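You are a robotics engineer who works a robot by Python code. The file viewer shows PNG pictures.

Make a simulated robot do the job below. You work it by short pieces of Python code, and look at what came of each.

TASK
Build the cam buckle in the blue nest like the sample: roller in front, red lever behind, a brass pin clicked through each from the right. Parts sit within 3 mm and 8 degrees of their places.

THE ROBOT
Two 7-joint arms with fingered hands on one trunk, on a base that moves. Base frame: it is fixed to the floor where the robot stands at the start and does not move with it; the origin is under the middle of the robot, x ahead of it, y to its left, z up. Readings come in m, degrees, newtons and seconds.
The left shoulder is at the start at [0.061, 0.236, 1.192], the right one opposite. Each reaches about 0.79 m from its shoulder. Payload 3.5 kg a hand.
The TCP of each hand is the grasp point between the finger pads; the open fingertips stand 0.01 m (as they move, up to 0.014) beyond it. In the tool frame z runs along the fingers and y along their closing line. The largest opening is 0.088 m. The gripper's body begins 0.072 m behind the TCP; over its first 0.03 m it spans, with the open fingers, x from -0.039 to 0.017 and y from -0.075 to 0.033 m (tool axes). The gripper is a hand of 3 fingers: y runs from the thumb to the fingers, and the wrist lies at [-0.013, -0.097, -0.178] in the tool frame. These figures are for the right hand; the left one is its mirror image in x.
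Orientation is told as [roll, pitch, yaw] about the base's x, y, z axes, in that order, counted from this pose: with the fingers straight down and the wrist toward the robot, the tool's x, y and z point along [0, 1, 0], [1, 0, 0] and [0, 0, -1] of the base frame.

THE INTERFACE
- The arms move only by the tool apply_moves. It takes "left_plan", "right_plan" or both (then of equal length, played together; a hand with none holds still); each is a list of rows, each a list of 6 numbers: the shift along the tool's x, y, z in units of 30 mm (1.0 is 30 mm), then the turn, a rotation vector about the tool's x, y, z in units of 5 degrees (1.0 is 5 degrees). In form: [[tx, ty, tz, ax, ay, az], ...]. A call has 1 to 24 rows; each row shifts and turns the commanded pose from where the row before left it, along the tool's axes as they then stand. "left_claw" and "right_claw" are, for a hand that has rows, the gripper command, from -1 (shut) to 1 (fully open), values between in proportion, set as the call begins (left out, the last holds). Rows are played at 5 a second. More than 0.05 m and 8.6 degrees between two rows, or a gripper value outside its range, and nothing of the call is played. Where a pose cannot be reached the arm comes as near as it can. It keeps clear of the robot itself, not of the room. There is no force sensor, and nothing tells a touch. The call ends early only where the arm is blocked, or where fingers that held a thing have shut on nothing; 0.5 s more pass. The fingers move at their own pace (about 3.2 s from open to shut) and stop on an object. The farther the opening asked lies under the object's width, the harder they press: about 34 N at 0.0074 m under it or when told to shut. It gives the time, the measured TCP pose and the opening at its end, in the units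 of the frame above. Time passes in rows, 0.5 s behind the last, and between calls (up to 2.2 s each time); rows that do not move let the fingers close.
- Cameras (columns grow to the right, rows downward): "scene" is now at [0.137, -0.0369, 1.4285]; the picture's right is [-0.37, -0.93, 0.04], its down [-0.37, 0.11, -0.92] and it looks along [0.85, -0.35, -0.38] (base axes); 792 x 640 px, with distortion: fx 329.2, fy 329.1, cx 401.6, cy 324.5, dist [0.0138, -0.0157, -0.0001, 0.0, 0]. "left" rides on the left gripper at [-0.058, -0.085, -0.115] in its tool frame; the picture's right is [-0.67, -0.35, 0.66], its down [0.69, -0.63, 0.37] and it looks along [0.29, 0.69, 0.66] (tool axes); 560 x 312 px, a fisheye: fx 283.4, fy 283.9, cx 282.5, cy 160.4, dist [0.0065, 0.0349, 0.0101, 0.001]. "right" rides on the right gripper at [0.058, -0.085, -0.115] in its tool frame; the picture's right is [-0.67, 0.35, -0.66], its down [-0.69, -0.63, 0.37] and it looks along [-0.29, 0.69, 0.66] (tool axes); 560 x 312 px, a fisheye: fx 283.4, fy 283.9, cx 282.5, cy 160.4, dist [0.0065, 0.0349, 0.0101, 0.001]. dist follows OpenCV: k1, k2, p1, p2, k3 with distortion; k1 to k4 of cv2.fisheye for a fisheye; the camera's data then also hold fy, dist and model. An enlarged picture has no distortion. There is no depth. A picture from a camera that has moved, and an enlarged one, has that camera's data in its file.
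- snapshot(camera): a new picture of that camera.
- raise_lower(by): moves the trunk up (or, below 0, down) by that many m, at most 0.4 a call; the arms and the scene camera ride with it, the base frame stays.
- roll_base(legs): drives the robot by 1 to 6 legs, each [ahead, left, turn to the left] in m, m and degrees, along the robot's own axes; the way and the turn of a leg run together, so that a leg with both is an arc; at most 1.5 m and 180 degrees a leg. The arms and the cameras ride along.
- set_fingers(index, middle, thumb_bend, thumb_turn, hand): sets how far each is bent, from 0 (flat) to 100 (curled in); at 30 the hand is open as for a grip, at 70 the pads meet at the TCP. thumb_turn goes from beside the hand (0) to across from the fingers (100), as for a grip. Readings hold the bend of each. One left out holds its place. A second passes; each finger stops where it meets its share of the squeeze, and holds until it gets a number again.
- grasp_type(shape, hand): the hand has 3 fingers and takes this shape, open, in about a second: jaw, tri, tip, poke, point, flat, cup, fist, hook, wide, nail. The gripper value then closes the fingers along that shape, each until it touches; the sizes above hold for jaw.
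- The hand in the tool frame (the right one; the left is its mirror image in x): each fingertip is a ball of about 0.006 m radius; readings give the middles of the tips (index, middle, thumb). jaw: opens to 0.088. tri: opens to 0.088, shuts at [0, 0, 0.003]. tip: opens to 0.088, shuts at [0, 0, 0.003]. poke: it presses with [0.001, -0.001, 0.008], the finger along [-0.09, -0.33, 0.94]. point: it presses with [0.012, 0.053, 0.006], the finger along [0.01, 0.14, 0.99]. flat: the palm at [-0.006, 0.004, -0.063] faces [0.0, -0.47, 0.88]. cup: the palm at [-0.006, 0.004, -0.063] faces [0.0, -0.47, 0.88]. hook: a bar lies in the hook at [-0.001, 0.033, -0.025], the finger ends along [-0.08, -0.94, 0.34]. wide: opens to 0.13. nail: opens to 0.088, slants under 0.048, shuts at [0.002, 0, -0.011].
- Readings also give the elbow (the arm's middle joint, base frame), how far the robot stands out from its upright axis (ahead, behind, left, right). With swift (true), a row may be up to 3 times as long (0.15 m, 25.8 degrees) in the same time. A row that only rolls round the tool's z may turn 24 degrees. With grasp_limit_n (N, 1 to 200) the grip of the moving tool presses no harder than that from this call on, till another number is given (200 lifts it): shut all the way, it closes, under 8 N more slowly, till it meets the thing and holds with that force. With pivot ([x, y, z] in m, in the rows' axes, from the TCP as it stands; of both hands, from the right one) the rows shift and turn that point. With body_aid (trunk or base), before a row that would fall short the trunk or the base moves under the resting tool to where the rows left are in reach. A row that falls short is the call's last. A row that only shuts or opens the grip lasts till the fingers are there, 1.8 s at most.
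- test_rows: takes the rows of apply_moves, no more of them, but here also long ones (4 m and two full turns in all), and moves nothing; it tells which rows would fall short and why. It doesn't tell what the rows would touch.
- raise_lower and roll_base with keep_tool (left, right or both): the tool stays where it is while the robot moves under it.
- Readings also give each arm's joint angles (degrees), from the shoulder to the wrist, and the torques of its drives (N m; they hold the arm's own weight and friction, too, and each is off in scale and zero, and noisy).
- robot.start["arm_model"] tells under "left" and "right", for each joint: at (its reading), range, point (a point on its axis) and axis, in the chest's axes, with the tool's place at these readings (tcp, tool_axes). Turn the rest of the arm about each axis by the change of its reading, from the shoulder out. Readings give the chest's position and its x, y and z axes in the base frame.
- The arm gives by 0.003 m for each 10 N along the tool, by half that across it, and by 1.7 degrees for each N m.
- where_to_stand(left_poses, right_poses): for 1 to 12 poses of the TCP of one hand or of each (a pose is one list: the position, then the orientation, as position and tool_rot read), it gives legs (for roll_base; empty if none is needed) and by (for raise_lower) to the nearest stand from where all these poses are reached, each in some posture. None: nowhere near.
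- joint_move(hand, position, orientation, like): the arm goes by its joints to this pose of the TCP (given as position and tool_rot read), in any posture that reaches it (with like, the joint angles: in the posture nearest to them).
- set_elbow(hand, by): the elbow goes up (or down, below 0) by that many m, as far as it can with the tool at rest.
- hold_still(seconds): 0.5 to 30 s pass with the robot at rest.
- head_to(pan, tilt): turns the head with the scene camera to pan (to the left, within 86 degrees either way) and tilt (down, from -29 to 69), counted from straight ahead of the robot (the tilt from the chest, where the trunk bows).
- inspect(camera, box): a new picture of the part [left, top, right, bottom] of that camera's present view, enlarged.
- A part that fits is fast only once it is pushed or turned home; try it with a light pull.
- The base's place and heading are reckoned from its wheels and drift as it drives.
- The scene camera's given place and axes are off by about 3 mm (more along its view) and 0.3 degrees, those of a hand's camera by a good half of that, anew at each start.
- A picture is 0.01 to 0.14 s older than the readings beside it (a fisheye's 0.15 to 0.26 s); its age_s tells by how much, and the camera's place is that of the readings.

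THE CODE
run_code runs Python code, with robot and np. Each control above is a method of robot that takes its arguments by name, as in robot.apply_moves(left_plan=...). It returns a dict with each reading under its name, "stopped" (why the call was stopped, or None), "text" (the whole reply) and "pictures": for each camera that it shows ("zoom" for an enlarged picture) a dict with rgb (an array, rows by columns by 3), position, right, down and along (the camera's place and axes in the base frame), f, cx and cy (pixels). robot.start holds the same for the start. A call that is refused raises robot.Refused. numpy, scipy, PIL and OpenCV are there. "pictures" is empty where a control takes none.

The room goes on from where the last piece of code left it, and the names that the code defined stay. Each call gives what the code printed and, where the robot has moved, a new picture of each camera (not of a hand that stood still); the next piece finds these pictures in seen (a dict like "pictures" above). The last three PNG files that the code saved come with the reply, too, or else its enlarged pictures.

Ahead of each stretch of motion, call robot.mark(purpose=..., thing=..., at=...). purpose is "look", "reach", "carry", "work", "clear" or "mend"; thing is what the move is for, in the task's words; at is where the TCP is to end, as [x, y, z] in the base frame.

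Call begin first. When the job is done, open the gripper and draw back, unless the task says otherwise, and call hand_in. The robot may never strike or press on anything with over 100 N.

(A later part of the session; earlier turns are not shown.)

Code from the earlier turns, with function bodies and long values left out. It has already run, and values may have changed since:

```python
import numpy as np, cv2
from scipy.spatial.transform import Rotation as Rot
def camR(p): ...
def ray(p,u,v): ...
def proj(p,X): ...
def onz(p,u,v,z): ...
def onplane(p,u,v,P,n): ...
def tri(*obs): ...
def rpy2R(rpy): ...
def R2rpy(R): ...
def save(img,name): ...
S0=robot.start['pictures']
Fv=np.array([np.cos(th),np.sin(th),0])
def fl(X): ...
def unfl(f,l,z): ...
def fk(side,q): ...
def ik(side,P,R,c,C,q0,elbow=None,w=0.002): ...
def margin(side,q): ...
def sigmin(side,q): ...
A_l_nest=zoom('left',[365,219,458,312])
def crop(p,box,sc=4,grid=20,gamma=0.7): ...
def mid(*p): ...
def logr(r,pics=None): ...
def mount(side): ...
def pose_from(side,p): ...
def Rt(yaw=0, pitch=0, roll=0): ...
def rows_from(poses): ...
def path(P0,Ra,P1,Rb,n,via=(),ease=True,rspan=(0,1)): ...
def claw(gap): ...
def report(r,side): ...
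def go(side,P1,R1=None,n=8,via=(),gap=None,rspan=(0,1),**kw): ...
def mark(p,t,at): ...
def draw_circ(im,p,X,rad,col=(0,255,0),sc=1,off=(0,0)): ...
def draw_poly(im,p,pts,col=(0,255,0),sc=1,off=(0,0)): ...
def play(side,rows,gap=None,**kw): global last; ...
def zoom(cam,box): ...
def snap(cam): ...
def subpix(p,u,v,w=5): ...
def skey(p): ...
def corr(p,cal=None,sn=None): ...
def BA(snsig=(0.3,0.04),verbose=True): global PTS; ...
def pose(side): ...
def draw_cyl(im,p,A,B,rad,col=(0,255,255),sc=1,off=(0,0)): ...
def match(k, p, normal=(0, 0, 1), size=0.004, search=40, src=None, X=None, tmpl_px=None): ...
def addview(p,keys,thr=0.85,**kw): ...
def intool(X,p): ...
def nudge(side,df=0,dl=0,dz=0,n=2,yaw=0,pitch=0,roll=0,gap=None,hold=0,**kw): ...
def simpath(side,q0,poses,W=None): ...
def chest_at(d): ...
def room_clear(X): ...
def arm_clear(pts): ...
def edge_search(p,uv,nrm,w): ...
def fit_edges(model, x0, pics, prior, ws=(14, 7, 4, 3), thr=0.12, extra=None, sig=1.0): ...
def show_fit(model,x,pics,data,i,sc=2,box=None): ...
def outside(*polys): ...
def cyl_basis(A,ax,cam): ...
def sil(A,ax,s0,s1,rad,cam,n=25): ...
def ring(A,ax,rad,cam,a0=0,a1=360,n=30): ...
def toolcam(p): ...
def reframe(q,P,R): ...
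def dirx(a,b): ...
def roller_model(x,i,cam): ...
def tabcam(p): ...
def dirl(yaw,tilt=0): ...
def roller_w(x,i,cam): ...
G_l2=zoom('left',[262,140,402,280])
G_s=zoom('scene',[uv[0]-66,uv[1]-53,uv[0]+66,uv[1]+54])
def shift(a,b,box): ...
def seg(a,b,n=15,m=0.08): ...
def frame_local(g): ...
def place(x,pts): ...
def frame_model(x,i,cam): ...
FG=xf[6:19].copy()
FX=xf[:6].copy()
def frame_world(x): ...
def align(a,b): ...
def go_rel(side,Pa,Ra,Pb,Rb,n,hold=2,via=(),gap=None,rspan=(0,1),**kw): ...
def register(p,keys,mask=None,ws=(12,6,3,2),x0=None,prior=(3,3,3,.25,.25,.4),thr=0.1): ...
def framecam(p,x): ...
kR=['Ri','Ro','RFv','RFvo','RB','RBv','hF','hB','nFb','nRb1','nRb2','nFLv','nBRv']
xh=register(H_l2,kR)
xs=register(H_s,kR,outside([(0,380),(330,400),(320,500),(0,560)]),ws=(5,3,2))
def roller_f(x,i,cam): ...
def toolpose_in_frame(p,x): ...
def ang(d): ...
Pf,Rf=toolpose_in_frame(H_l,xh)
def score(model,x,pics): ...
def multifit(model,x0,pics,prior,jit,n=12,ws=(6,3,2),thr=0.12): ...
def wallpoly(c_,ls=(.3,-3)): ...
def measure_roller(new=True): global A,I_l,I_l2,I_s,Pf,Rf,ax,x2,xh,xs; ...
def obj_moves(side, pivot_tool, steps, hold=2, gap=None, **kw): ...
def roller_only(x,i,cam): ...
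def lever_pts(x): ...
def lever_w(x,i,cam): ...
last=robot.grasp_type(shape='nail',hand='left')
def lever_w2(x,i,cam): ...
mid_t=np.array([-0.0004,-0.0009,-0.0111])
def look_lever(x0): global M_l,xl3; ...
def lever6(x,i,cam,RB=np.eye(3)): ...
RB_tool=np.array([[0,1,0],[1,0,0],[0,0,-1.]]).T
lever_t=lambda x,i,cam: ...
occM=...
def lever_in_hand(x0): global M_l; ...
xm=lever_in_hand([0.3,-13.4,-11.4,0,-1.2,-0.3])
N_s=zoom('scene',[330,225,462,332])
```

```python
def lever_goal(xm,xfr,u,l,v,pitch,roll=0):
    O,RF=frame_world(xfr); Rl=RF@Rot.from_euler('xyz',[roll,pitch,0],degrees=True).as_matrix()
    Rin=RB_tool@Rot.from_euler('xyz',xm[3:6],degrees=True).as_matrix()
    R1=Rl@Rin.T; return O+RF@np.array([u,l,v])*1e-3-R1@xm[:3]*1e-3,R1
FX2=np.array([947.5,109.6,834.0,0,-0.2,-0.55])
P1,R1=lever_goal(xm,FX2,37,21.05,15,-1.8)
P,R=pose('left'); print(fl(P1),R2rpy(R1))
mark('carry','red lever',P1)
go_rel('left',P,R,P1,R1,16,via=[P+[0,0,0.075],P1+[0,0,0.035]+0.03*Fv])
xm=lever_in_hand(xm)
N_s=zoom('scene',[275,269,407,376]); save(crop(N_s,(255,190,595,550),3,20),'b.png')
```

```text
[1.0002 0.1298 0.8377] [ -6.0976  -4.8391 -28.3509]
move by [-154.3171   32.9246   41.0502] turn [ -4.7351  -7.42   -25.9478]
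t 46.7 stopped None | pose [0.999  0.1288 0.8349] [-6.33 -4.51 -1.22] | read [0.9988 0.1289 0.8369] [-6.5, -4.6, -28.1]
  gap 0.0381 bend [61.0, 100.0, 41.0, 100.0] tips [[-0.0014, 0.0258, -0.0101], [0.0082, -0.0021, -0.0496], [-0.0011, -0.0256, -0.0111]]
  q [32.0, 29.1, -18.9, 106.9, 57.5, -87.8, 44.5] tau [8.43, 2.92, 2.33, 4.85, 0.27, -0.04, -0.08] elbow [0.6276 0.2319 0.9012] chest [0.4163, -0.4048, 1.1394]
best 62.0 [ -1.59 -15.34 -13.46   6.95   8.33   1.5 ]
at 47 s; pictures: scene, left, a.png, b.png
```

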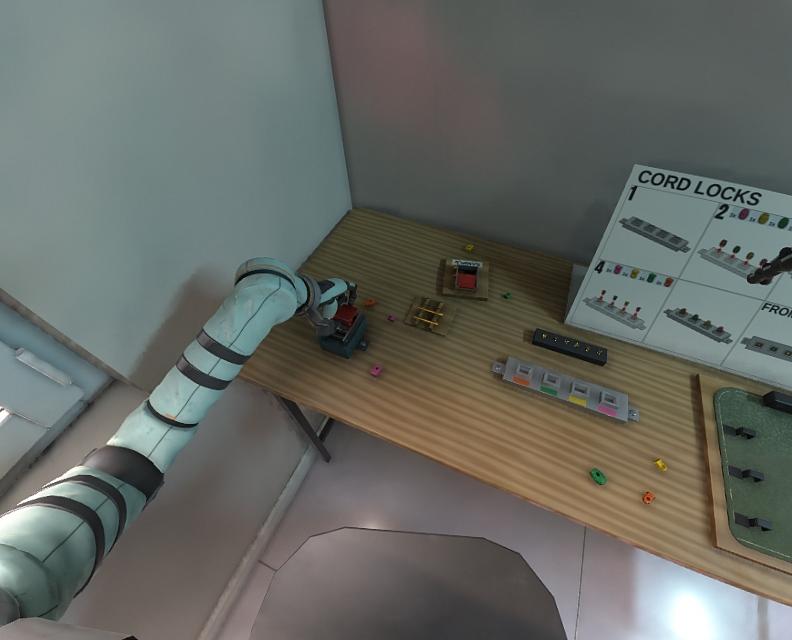

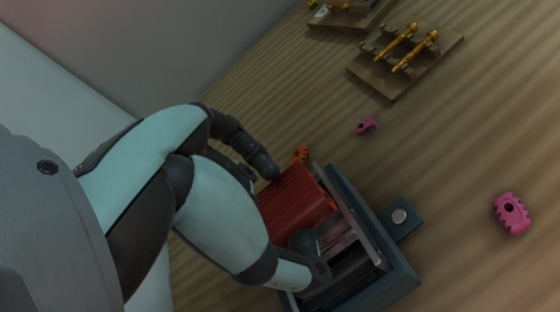

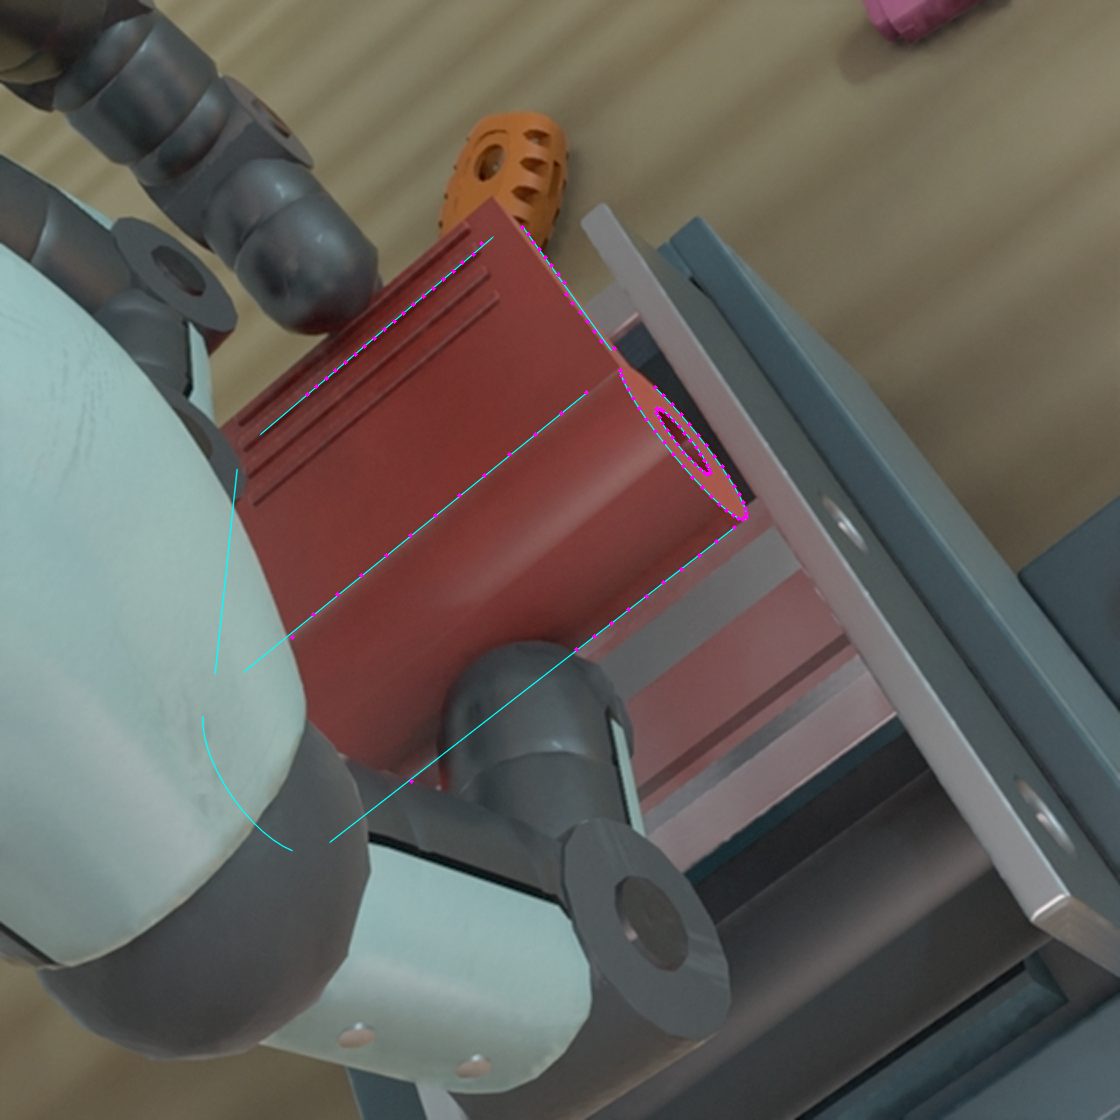

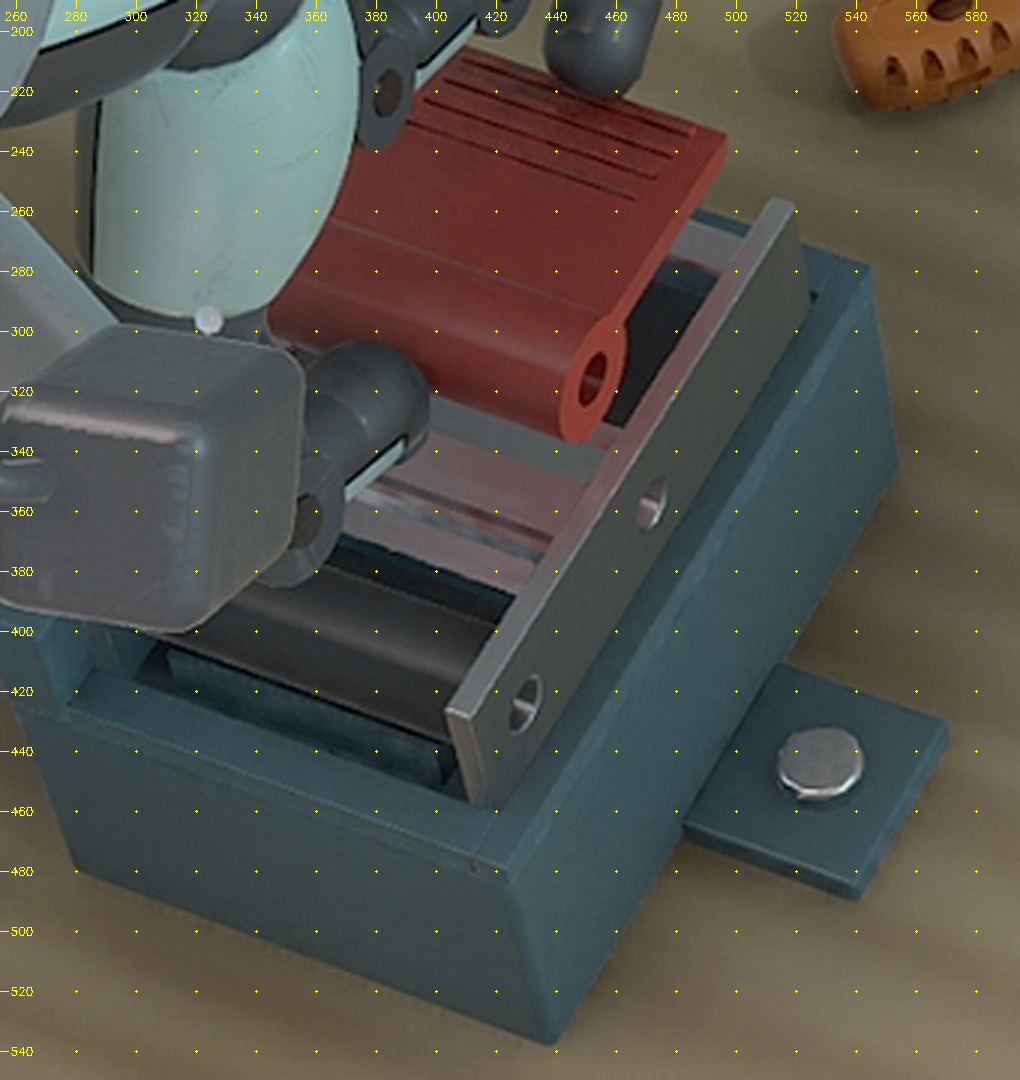

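```python
FG[8]-=0.3; FG[9]-=0.3
xm=np.array([-1.3,-14.4,-12.4,6.6,2.7,1.3])
def hullpoly(c_,pts): return cv2.convexHull(proj(c_,np.array(pts)).astype(np.float32))[:,0]
def measure_lever(new=True):
    global xh,xs,Pf,Rf,I_l,I_l2,I_s,xm,xL
    if new:
        I_l=zoom('left',[225,130,385,290]); I_l2=zoom('left',[255,137,430,312]); I_s=zoom('scene',[275,269,407,376])
    kk=['Ri','Ro','RFv','RFvo','RB','RBv','hF','hB']
    xh=register(I_l2,kk+['nRb1','nRb2'],x0=FX2,prior=(3,3,3,.15,.15,.3),ws=(16,8,4,2)); i1=register.show(1.25)
    xs=register(I_s,kR,outside([(0,280),(365,290),(365,430),(0,430)]),ws=(5,3,2),x0=FX2); i2=register.show(2.5,(320,250,600,530)); save(np.hstack([i1,i2]),'a.png')
    Pf,Rf=toolpose_in_frame(I_l,xh); Rin=RB_tool@Rot.from_euler('xyz',xm[3:6],degrees=True).as_matrix()
    x0=np.r_[(Pf+Rf@xm[:3]*1e-3)*1e3,Rot.from_matrix(Rf@Rin).as_euler('xyz',degrees=True)]; print('rigid',x0.round(2))
    ch,cs=framecam(I_l,xh),framecam(I_s,xs); uvT=proj(cs,Pf+Rf@np.array([0,-0.0256,-0.011]))[0]
    pH=[(ch,outside(occM,wallpoly(ch))),(cs,outside([(0,0),(uvT[0]+45,0),(uvT[0]+45,uvT[1]-125),(uvT[0]+16,uvT[1]-85),(uvT[0]-10,uvT[1]-25),(uvT[0]+25,uvT[1]-12),(uvT[0]+25,640),(0,640)],wallpoly(cs)))]
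    xL,d2=multifit(lever6,x0,pH,[.7,.7,.7,2,1,2],np.array([.3,.3,.3,.7,.2,.7]),n=10)
    save(np.hstack([show_fit(lever6,xL,pH,d2,0,2,(100,70,450,420)),show_fit(lever6,xL,pH,d2,1,3.5,(340,200,540,400))]),'b.png')
    xm=np.r_[Rf.T@(xL[:3]-Pf*1e3),Rot.from_matrix(RB_tool.T@Rf.T@Rot.from_euler('xyz',xL[3:],degrees=True).as_matrix()).as_euler('xyz',degrees=True)]
    print('in tool',xm.round(2),'thumb ball',(Pf+Rf@np.array(last['left_fingertips'][2]))*1e3,'index',(Pf+Rf@np.array(last['left_fingertips'][0]))*1e3)
    return ch,cs
ch,cs=measure_lever()
print('thumb IP side centre',np.array(tri((ch,325,461),(cs,355.5,362))[0])*1e3, 'rim radius px',np.hypot(350-325,518-461)*np.linalg.norm(tri((ch,325,461),(cs,355.5,362))[0]-ch['position'])/ch['f'])
# rear bar from the earlier views
cG=framecam(G_l2,FX); cA=framecam(A_l_nest,FX); cGs=framecam(G_s,FX)
def line_uv(*o):
    A_=[];b_=[]
    for c_,u,v in o:
        p_,d_=ray(c_,u,v); n_=np.array([d_[2],-d_[0]]); n_/=np.linalg.norm(n_); A_.append(n_); b_.append(n_@p_[[0,2]])
    return np.linalg.lstsq(np.array(A_),np.array(b_),rcond=None)[0]*1e3
print('bar front top',line_uv((cG,160,89),(cA,200,343.5)),'bar rear top',line_uv((cG,150,74),(cA,196,324.5)))
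```

```text
fit [947.44 109.46 832.85   0.2   -0.2   -0.73] sd [0.19 0.08 0.37 0.09 0.15 0.06] n 159 med 0.29
fit [947.79 110.01 833.06   0.18   0.14  -0.56] sd [0.45 0.37 0.78 0.11 0.19 0.07] n 200 med 0.31
rigid [36.07 20.26 13.13 -0.01 -1.48  0.51]
best 114.5 [35.25 20.16 13.87  0.37 -1.66 -0.02]
in tool [ -1.49 -15.15 -13.19   6.94   2.59   0.75] thumb ball [24.9971 20.398  10.9736] index [76.3184 19.5612 13.8849]
thumb IP side centre [ 4.0402 14.9066 20.9295] rim radius px 0.007860091796659342
bar front top [66.8198 -8.5894] bar rear top [72.2838 -8.8077]
at 47 s; pictures: a.png, b.png
```

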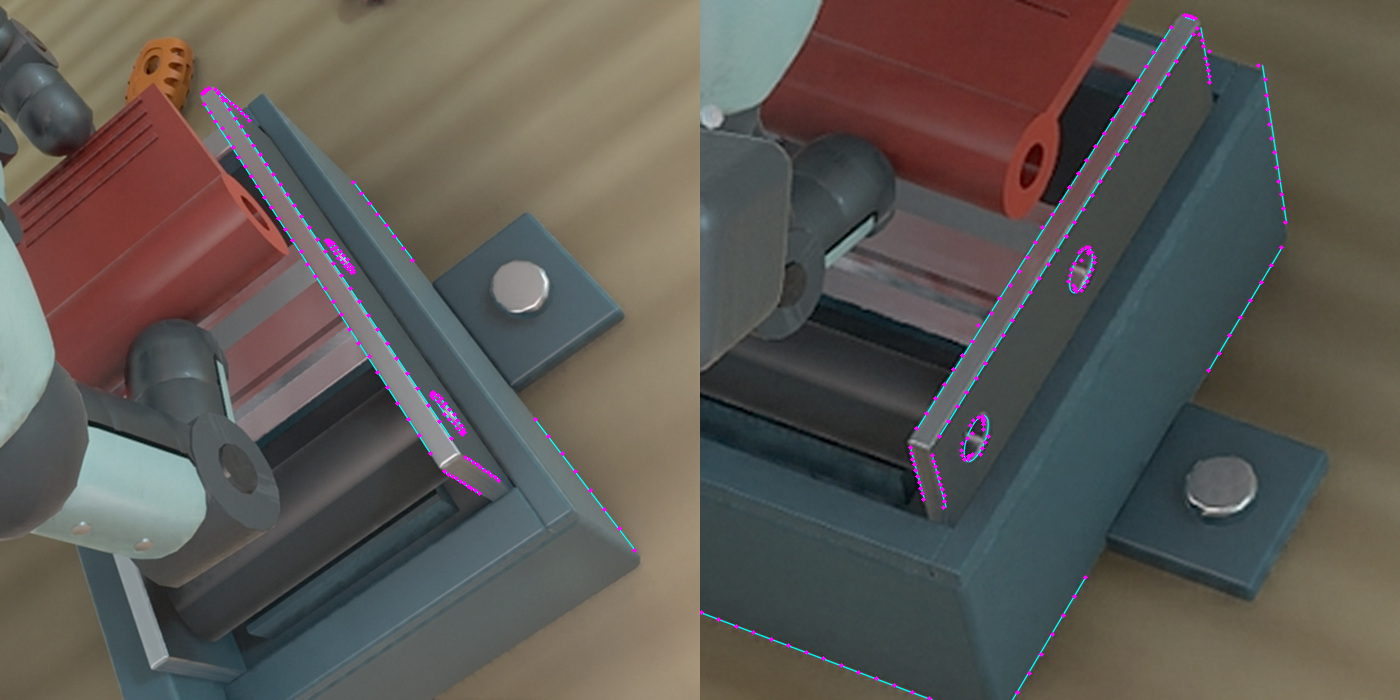

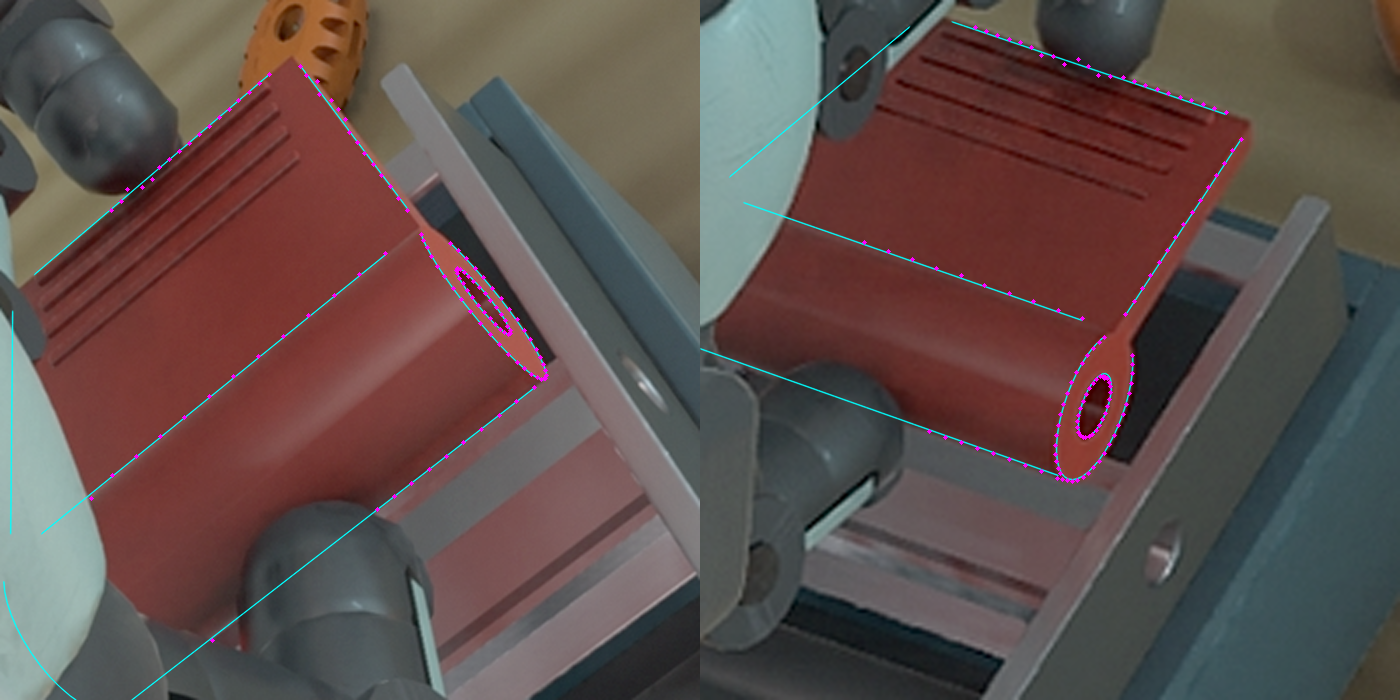

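```python
mark('carry','red lever',unfl(1.0005,0.130,0.829))
obj_moves('left',xm[:3]*1e-3,[(3,1.4,0.4,-7.0,0,1.5,-4.6),(1,0,0.7,0,0,0,0)])
ch,cs=measure_lever()
```

```text
t 48.1 stopped None | pose [1.0016 0.1284 0.8293] [-10.99  -3.38  -0.87] | read [1.0006 0.1292 0.83  ] [-11.0, -3.3, -27.9]
  gap 0.0381 bend [61.0, 100.0, 41.0, 100.0] tips [[-0.0014, 0.0258, -0.0101], [0.0082, -0.0021, -0.0496], [-0.0011, -0.0256, -0.0111]]
  q [31.9, 29.1, -17.6, 104.1, 61.5, -85.6, 42.9] tau [9.09, 3.66, 2.25, 5.29, 0.37, -0.07, -0.06] elbow [0.628  0.2332 0.9058] chest [0.4162, -0.4048, 1.1394]
fit [948.26 108.75 834.16   0.14  -0.22  -0.68] sd [0.25 0.06 0.39 0.09 0.15 0.06] n 159 med 0.36
fit [947.7  109.94 833.36   0.22   0.2   -0.55] sd [0.45 0.37 0.77 0.12 0.19 0.08] n 200 med 0.3
rigid [37.22 21.39  7.26 -4.21 -0.49  0.05]
best 114.2 [37.29 21.38  7.17 -4.14 -0.67  0.09]
in tool [ -1.48 -15.09 -13.09   7.02   2.4    0.75] thumb ball [26.9062 21.4038  4.5586] index [78.2768 20.7512  6.4787]
at 48 s; pictures: scene, left, a.png, b.png
```

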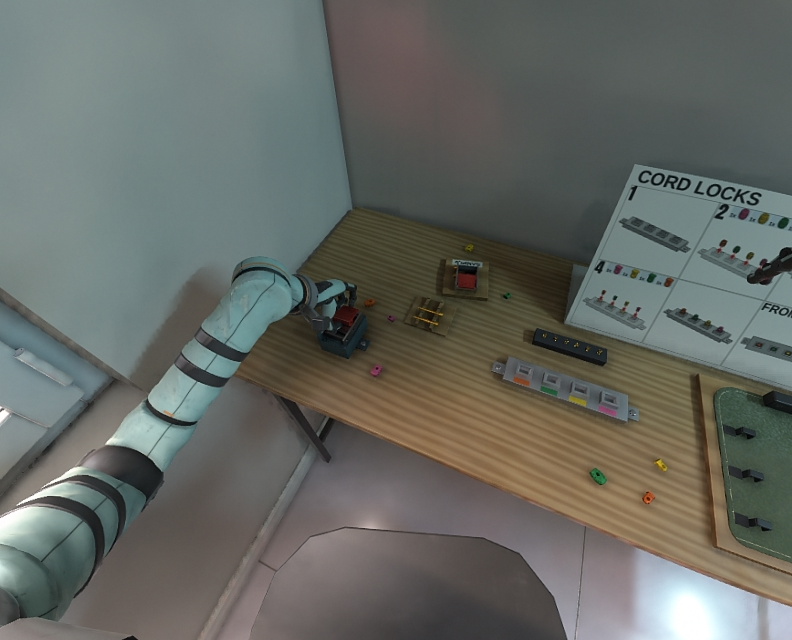

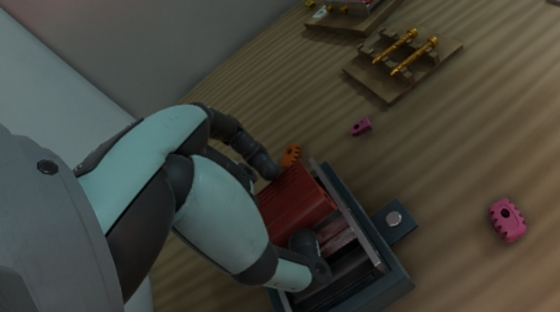

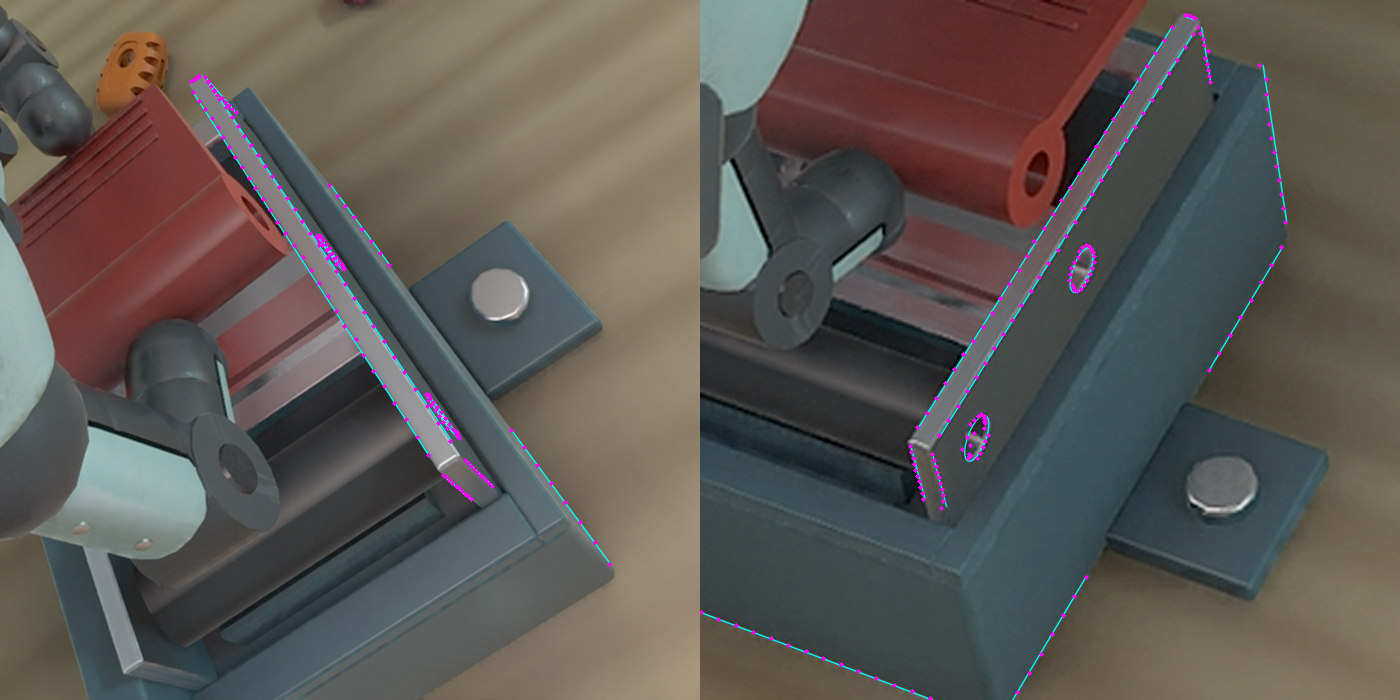

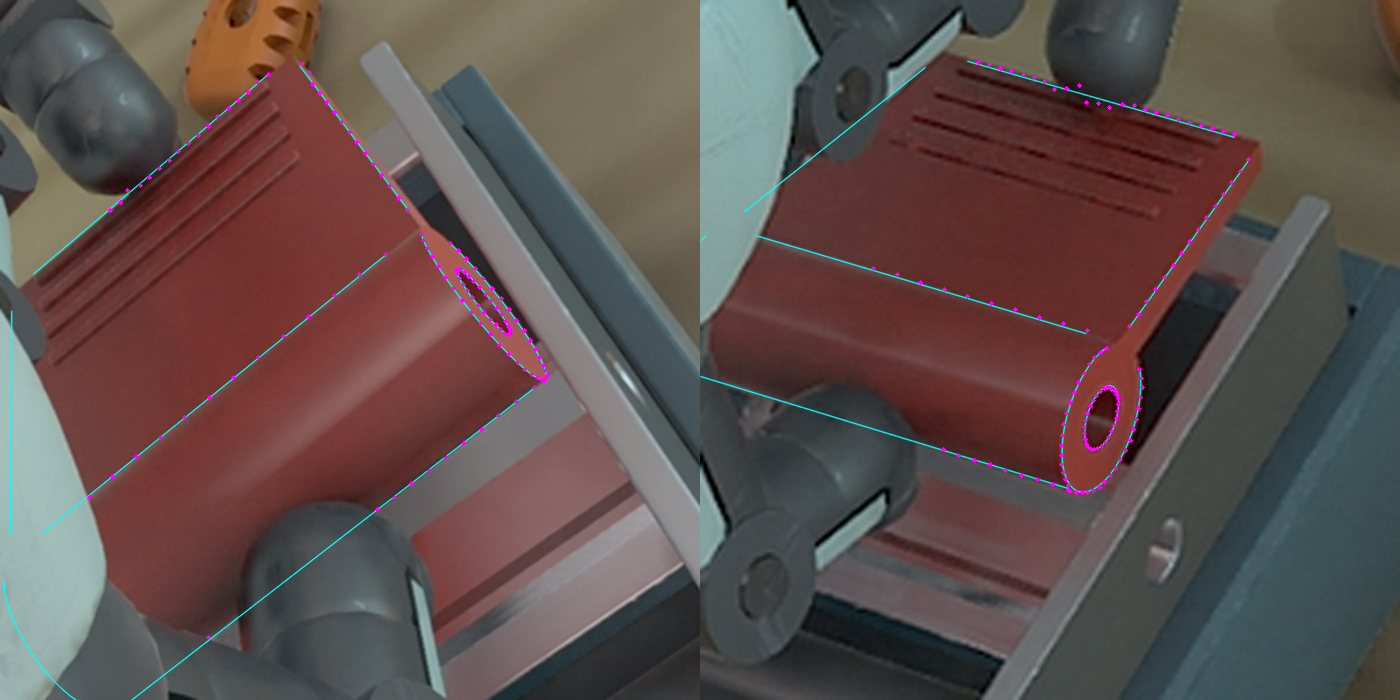

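```python
mark('carry','red lever',unfl(1.0005,0.130,0.8225))
obj_moves('left',xm[:3]*1e-3,[(2,0,0,-2.0,0,0,4.0),(2,-0.2,-0.2,-4.8,0,0,0)])
ch,cs=measure_lever()
```

```text
t 49.3 stopped None | pose [0.9995 0.1295 0.8242] [-6.92 -3.07 -1.1 ] | read [1.0002 0.1311 0.8241] [-7.0, -3.0, -28.0]
  gap 0.0381 bend [61.0, 100.0, 41.0, 100.0] tips [[-0.0014, 0.0258, -0.0101], [0.0082, -0.0021, -0.0496], [-0.0011, -0.0256, -0.0111]]
  q [32.1, 28.9, -19.4, 104.4, 57.8, -86.8, 43.6] tau [8.66, 3.4, 2.37, 5.04, 0.26, 0.0, -0.07] elbow [0.6276 0.2313 0.9025] chest [0.4162, -0.4048, 1.1394]
fit [947.55 108.97 835.01   0.06  -0.23  -0.52] sd [0.17 0.07 0.34 0.07 0.15 0.05] n 159 med 0.15
fit [947.89 109.94 833.34   0.02   0.3   -0.36] sd [0.42 0.35 0.74 0.11 0.17 0.07] n 200 med 0.17
rigid [35.98 21.31  1.42  0.01 -0.36 -0.12]
best 85.7 [36.52 21.36  0.7   0.44  1.18  0.19]
in tool [ -1.33 -14.59 -12.37   7.48   3.89   1.25] thumb ball [25.5789 21.548  -1.1286] index [76.9565 20.615   0.4615]
at 49 s; pictures: scene, left, a.png, b.png
```

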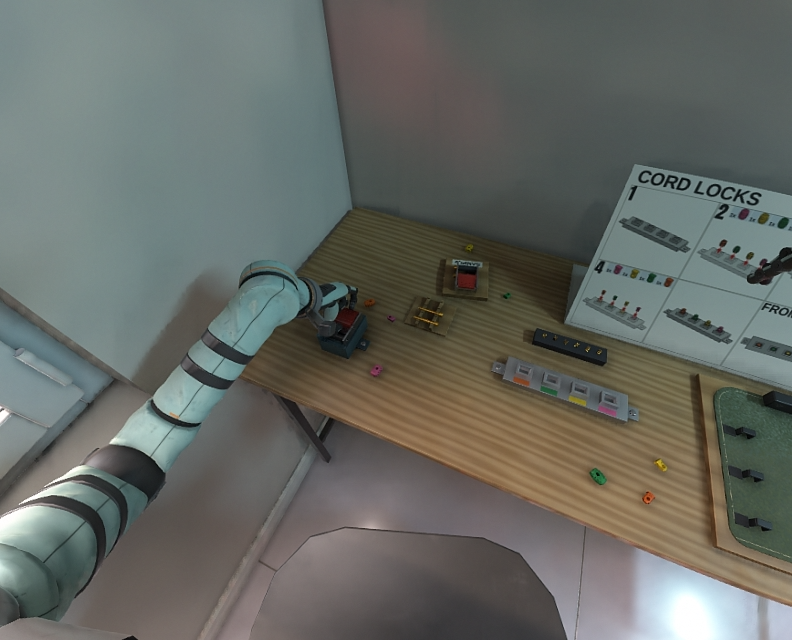

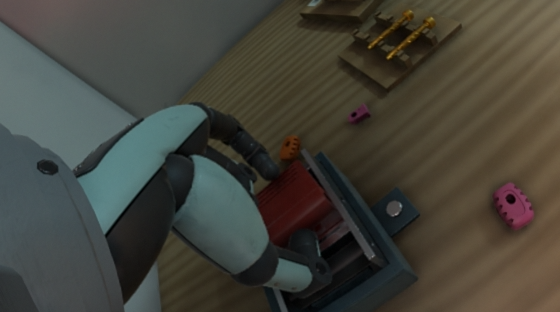

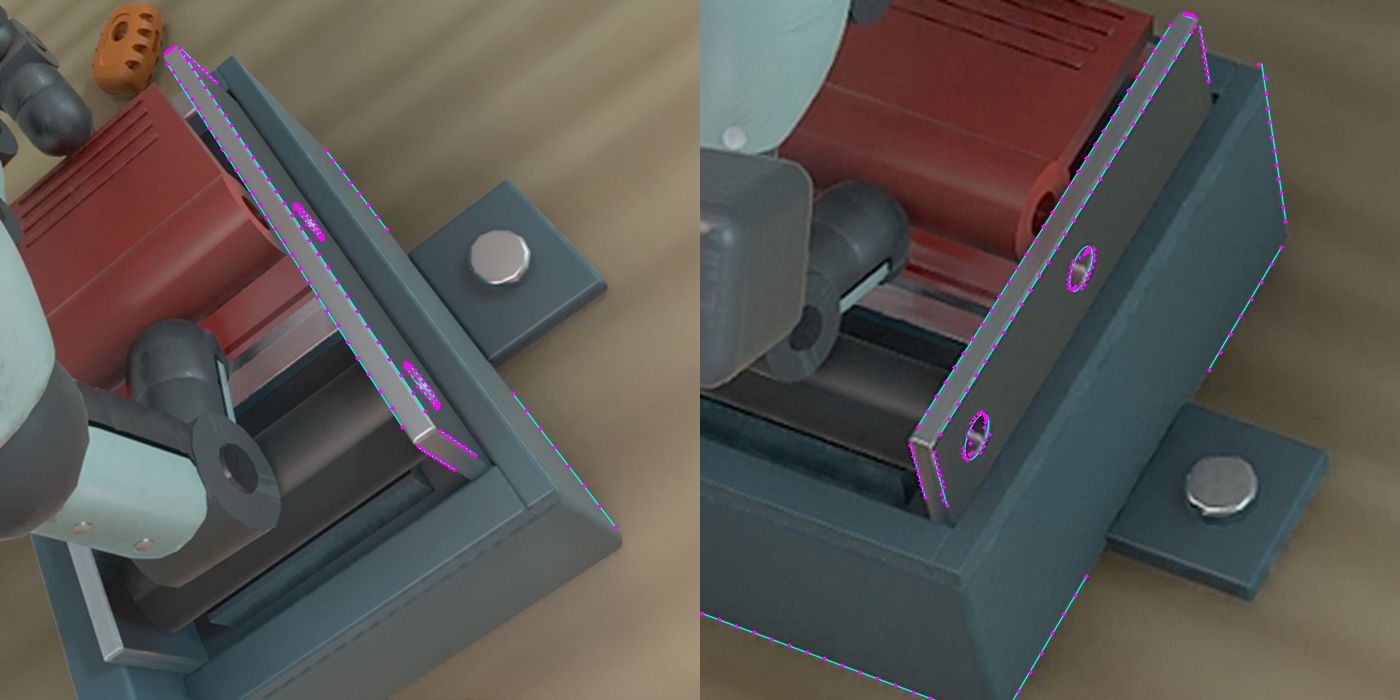

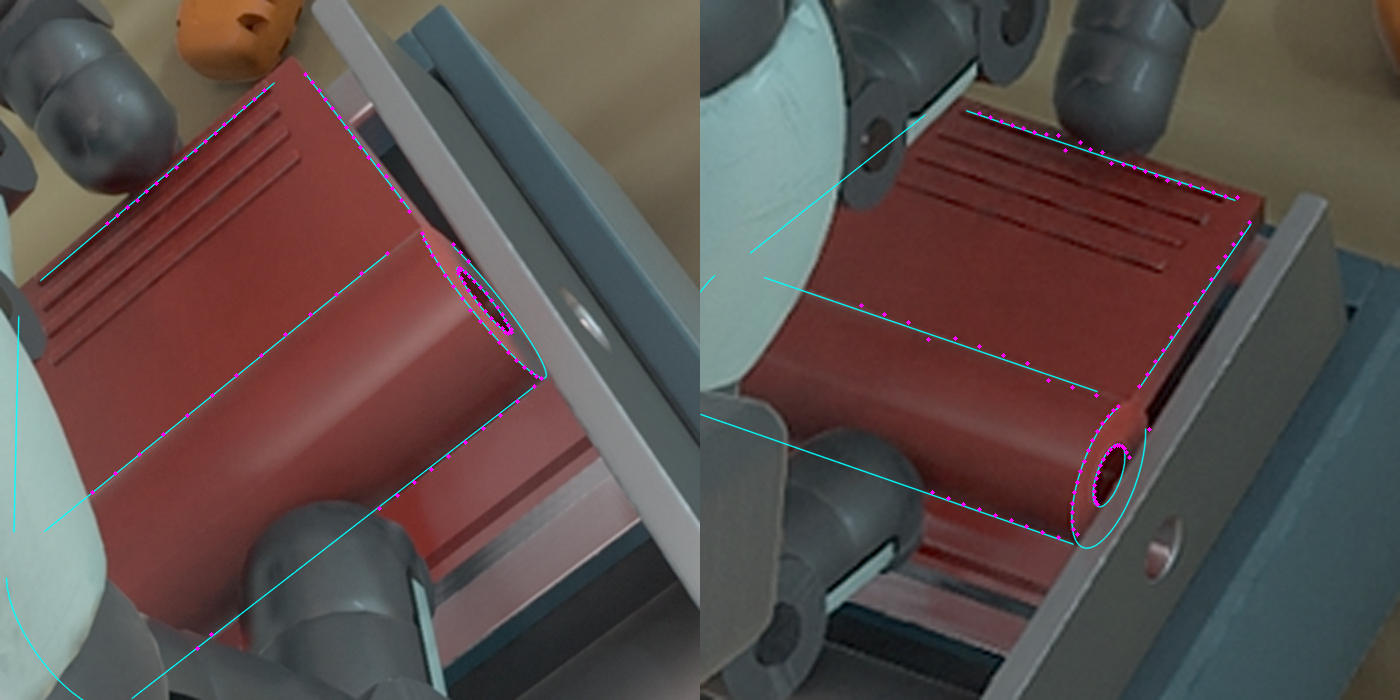

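```python
mark('clear','red lever',unfl(1.0,0.130,0.824))
play('left',[[0.]*6],gap=0.046)
O_l=zoom('left',[255,137,430,312]); O_s=zoom('scene',[275,269,407,376])
save(crop(O_l,(0,0,560,560),2,0),'a.png'); save(crop(O_s,(255,190,595,550),3,0),'b.png')
```

```text
t 50.6 stopped None | pose [0.9996 0.1295 0.8244] [-6.94 -3.07 -1.09] | read [1.0003 0.131  0.8243] [-7.0, -3.0, -28.0]
  gap 0.0441 bend [56.0, 98.0, 38.0, 100.0] tips [[-0.0012, 0.0287, -0.0108], [0.0083, -0.0025, -0.0462], [-0.0012, -0.0298, -0.0109]]
  q [32.2, 28.9, -19.4, 104.4, 57.8, -86.8, 43.6] tau [8.15, 3.25, 2.18, 4.84, 0.22, -0.03, -0.04] elbow [0.6276 0.2313 0.9025] chest [0.4162, -0.4048, 1.1394]
at 51 s; pictures: scene, left, a.png, b.png
```

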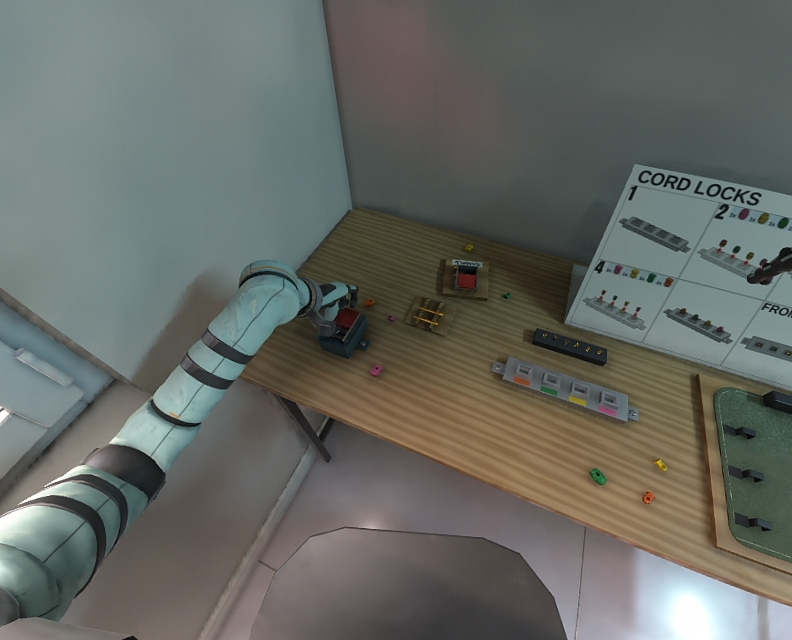

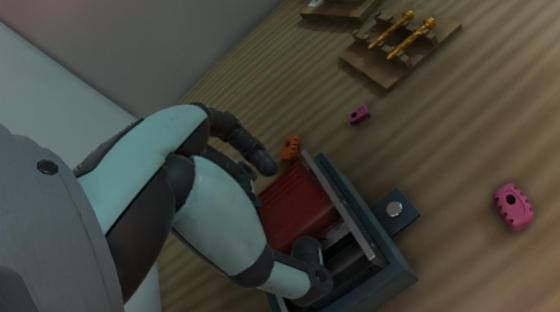

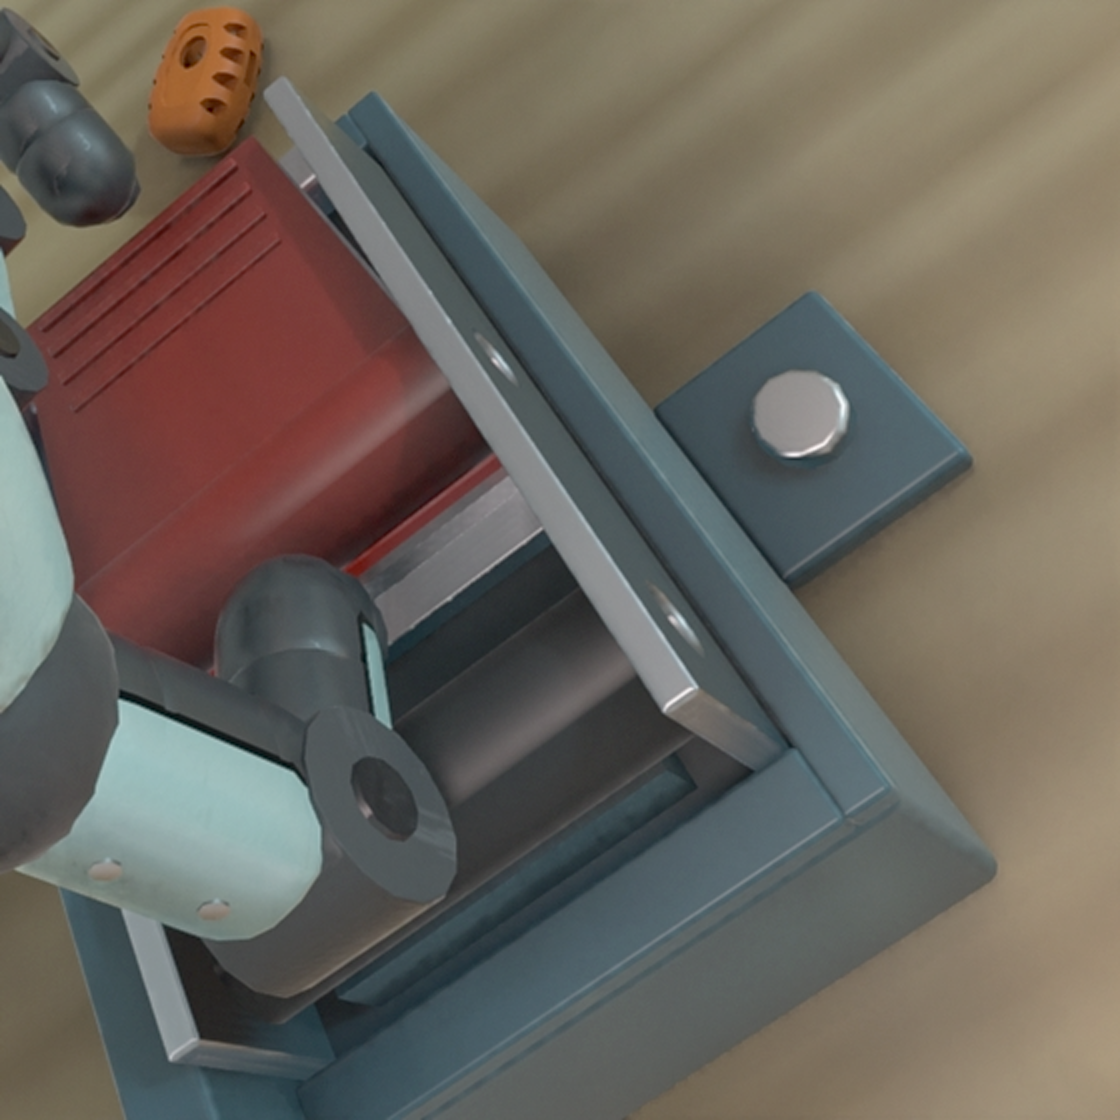

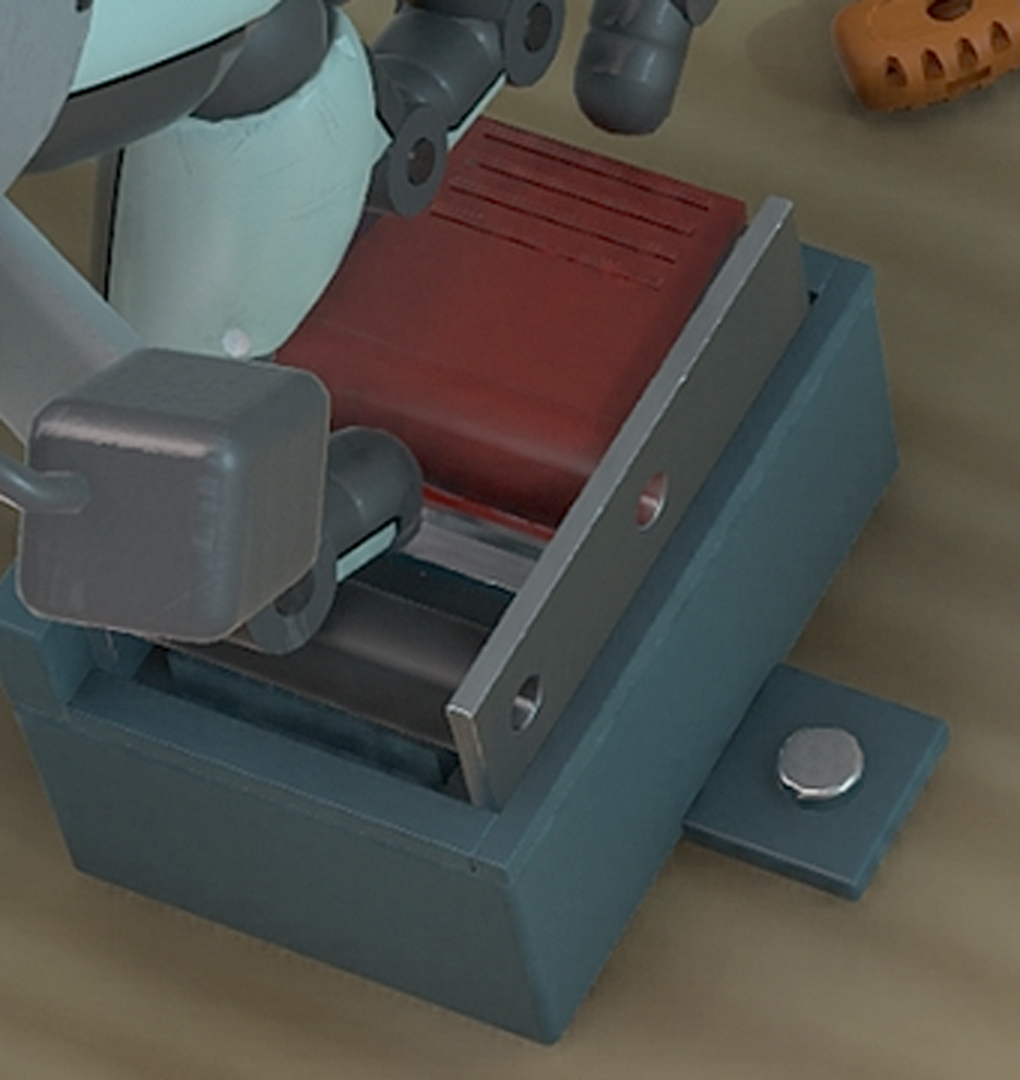

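```python
kk=['Ri','Ro','RFv','RFvo','RB','RBv','hF','hB']
xo=register(O_l,kk+['nRb1','nRb2','nFb'],x0=xh,prior=(3,3,3,.15,.15,.3)); xos=register(O_s,kR,outside([(0,280),(365,290),(365,430),(0,430)]),ws=(5,3,2),x0=FX2)
ch,cs=framecam(O_l,xo),framecam(O_s,xos)
pH=[(ch,outside([(0,150),(30,170),(42,300),(105,335),(115,285),(150,272),(195,300),(230,560),(0,560)],wallpoly(ch))),(cs,outside([(0,0),(420,0),(420,230),(400,270),(375,270),(350,305),(400,340),(400,640),(0,640)],wallpoly(cs)))]
xL,d2=multifit(lever6,[37,21,-9.8,0,-13,0],pH,[2,.5,.1,.1,1.5,2],np.array([.7,.3,0,0,.5,.5]),n=14)
save(np.hstack([show_fit(lever6,xL,pH,d2,0,2,(0,40,350,390)),show_fit(lever6,xL,pH,d2,1,3.5,(340,200,540,400))]),'b.png')
C=np.array(last['chest axes']).T; c=np.array(last['chest position'])
P,R=pose('left')
for T_,R_ in [(unfl(1.015,0.22,0.98),Rt(0)),(unfl(1.015,0.235,0.98),Rt(15)),(unfl(1.0,0.24,0.99),Rt(20))]:
    o=simpath('left',last['left_joint angles'],path(P,R,T_,R_,50,via=[P+[0,0,0.1]])); q=o[-1][0]
    pts=fk('left',q)[2]@C.T+c; t,Rm=mount('left'); pc=dict(S0['left']); pc['position']=T_+R_@t; pc['right'],pc['down'],pc['along']=(R_@Rm).T
    print(q.round(0),'elbow',fl(pts[3]),'wrist',fl(pts[5]),'clear',round(arm_clear(pts),3),'cam',fl(pc['position']),proj(pc,[unfl(0.957,0.105,0.823),unfl(0.985,0.07,0.823),unfl(1.02,0.15,0.83),unfl(0.94,0.16,0.83),unfl(1.09,0,0.8)]).round(0).tolist())
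```

```text
fit [947.37 108.9  835.26   0.1   -0.09  -0.44] sd [0.11 0.04 0.18 0.06 0.12 0.04] n 173 med 0.18
fit [947.89 109.87 833.65  -0.01   0.34  -0.32] sd [0.4  0.33 0.7  0.1  0.17 0.07] n 200 med 0.21
best 46.6 [ 38.99  20.94 -11.87   0.02 -16.29   0.41]
[  51.   41.  -12.  101.   83. -112.   52.] elbow [0.6845 0.2891 0.9951] wrist [0.9155 0.2349 1.1572] clear 0.066 cam [0.9306 0.1623 1.0962] [[528.0, 213.0], [532.0, 163.0], [445.0, 196.0], [493.0, 270.0], [496.0, 71.0]]
[  51.   39.  -11.  102.   77. -120.   67.] elbow [0.69   0.28   0.9881] wrist [0.9155 0.2244 1.1572] clear 0.074 cam [0.9484 0.1574 1.0962] [[551.0, 244.0], [569.0, 194.0], [471.0, 203.0], [499.0, 292.0], [556.0, 83.0]]
[  50.   39.   -9.  105.   79. -127.   76.] elbow [0.6859 0.2833 0.9884] wrist [0.902  0.2211 1.1672] clear 0.073 cam [0.9404 0.1569 1.1062] [[548.0, 241.0], [570.0, 195.0], [475.0, 195.0], [495.0, 283.0], [567.0, 86.0]]
at 51 s; pictures: b.png
```

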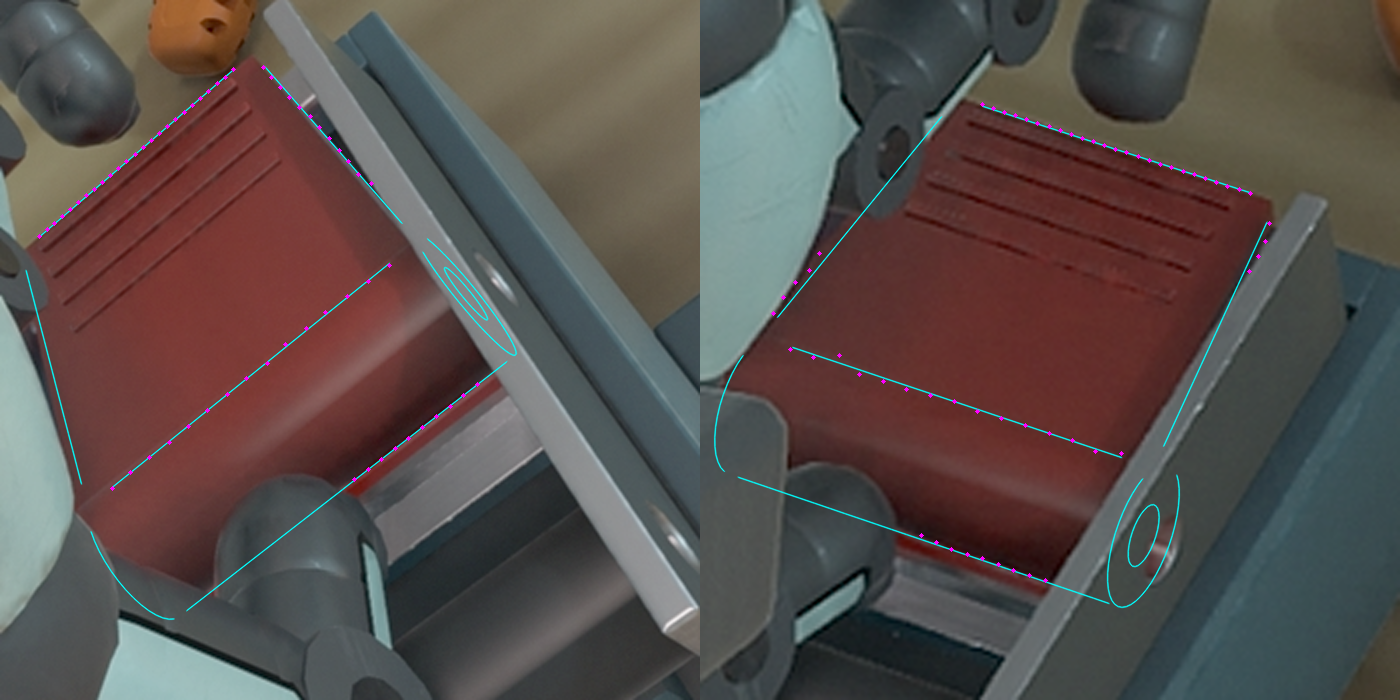

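```python
P,R=pose('left'); T=unfl(1.025,0.212,0.98)
mark('clear','red lever',T)
go_rel('left',P,R,T,Rt(4),11,via=[P+[0,0,0.11]],hold=1)
pl_=snap('left'); uv=proj(corr(pl_),unfl(0.98,0.115,0.82))[0]; print(uv)
Q_l=zoom('left',[uv[0]-52,uv[1]-52,uv[0]+52,uv[1]+52]); Q_s=zoom('scene',[275,269,407,376])
save(crop(Q_l,(0,0,560,560),2,0),'a.png'); save(Q_s['rgb'],'b.png')
```

```text
move by [ 25.3637  82.4795 155.5642] turn [6.8575 3.2422 5.2697]
t 53.4 stopped None | pose [1.0252 0.2129 0.9796] [-0.47 -0.19  3.76] | read [1.0251 0.2131 0.9775] [-0.3, -0.1, -23.2]
  gap 0.0445 bend [56.0, 93.0, 38.0, 100.0] tips [[0.0002, 0.0284, -0.0107], [0.0075, -0.0032, -0.04], [-0.0012, -0.0298, -0.0109]]
  q [52.5, 39.7, -13.4, 100.4, 80.3, -112.8, 56.8] tau [10.8, 4.43, 3.05, 3.38, 0.12, -0.07, -0.08] elbow [0.6937 0.2818 1.0007] chest [0.4166, -0.4047, 1.1394]
[504.9402 222.5304]
at 53 s; pictures: scene, left, a.png, b.png
```

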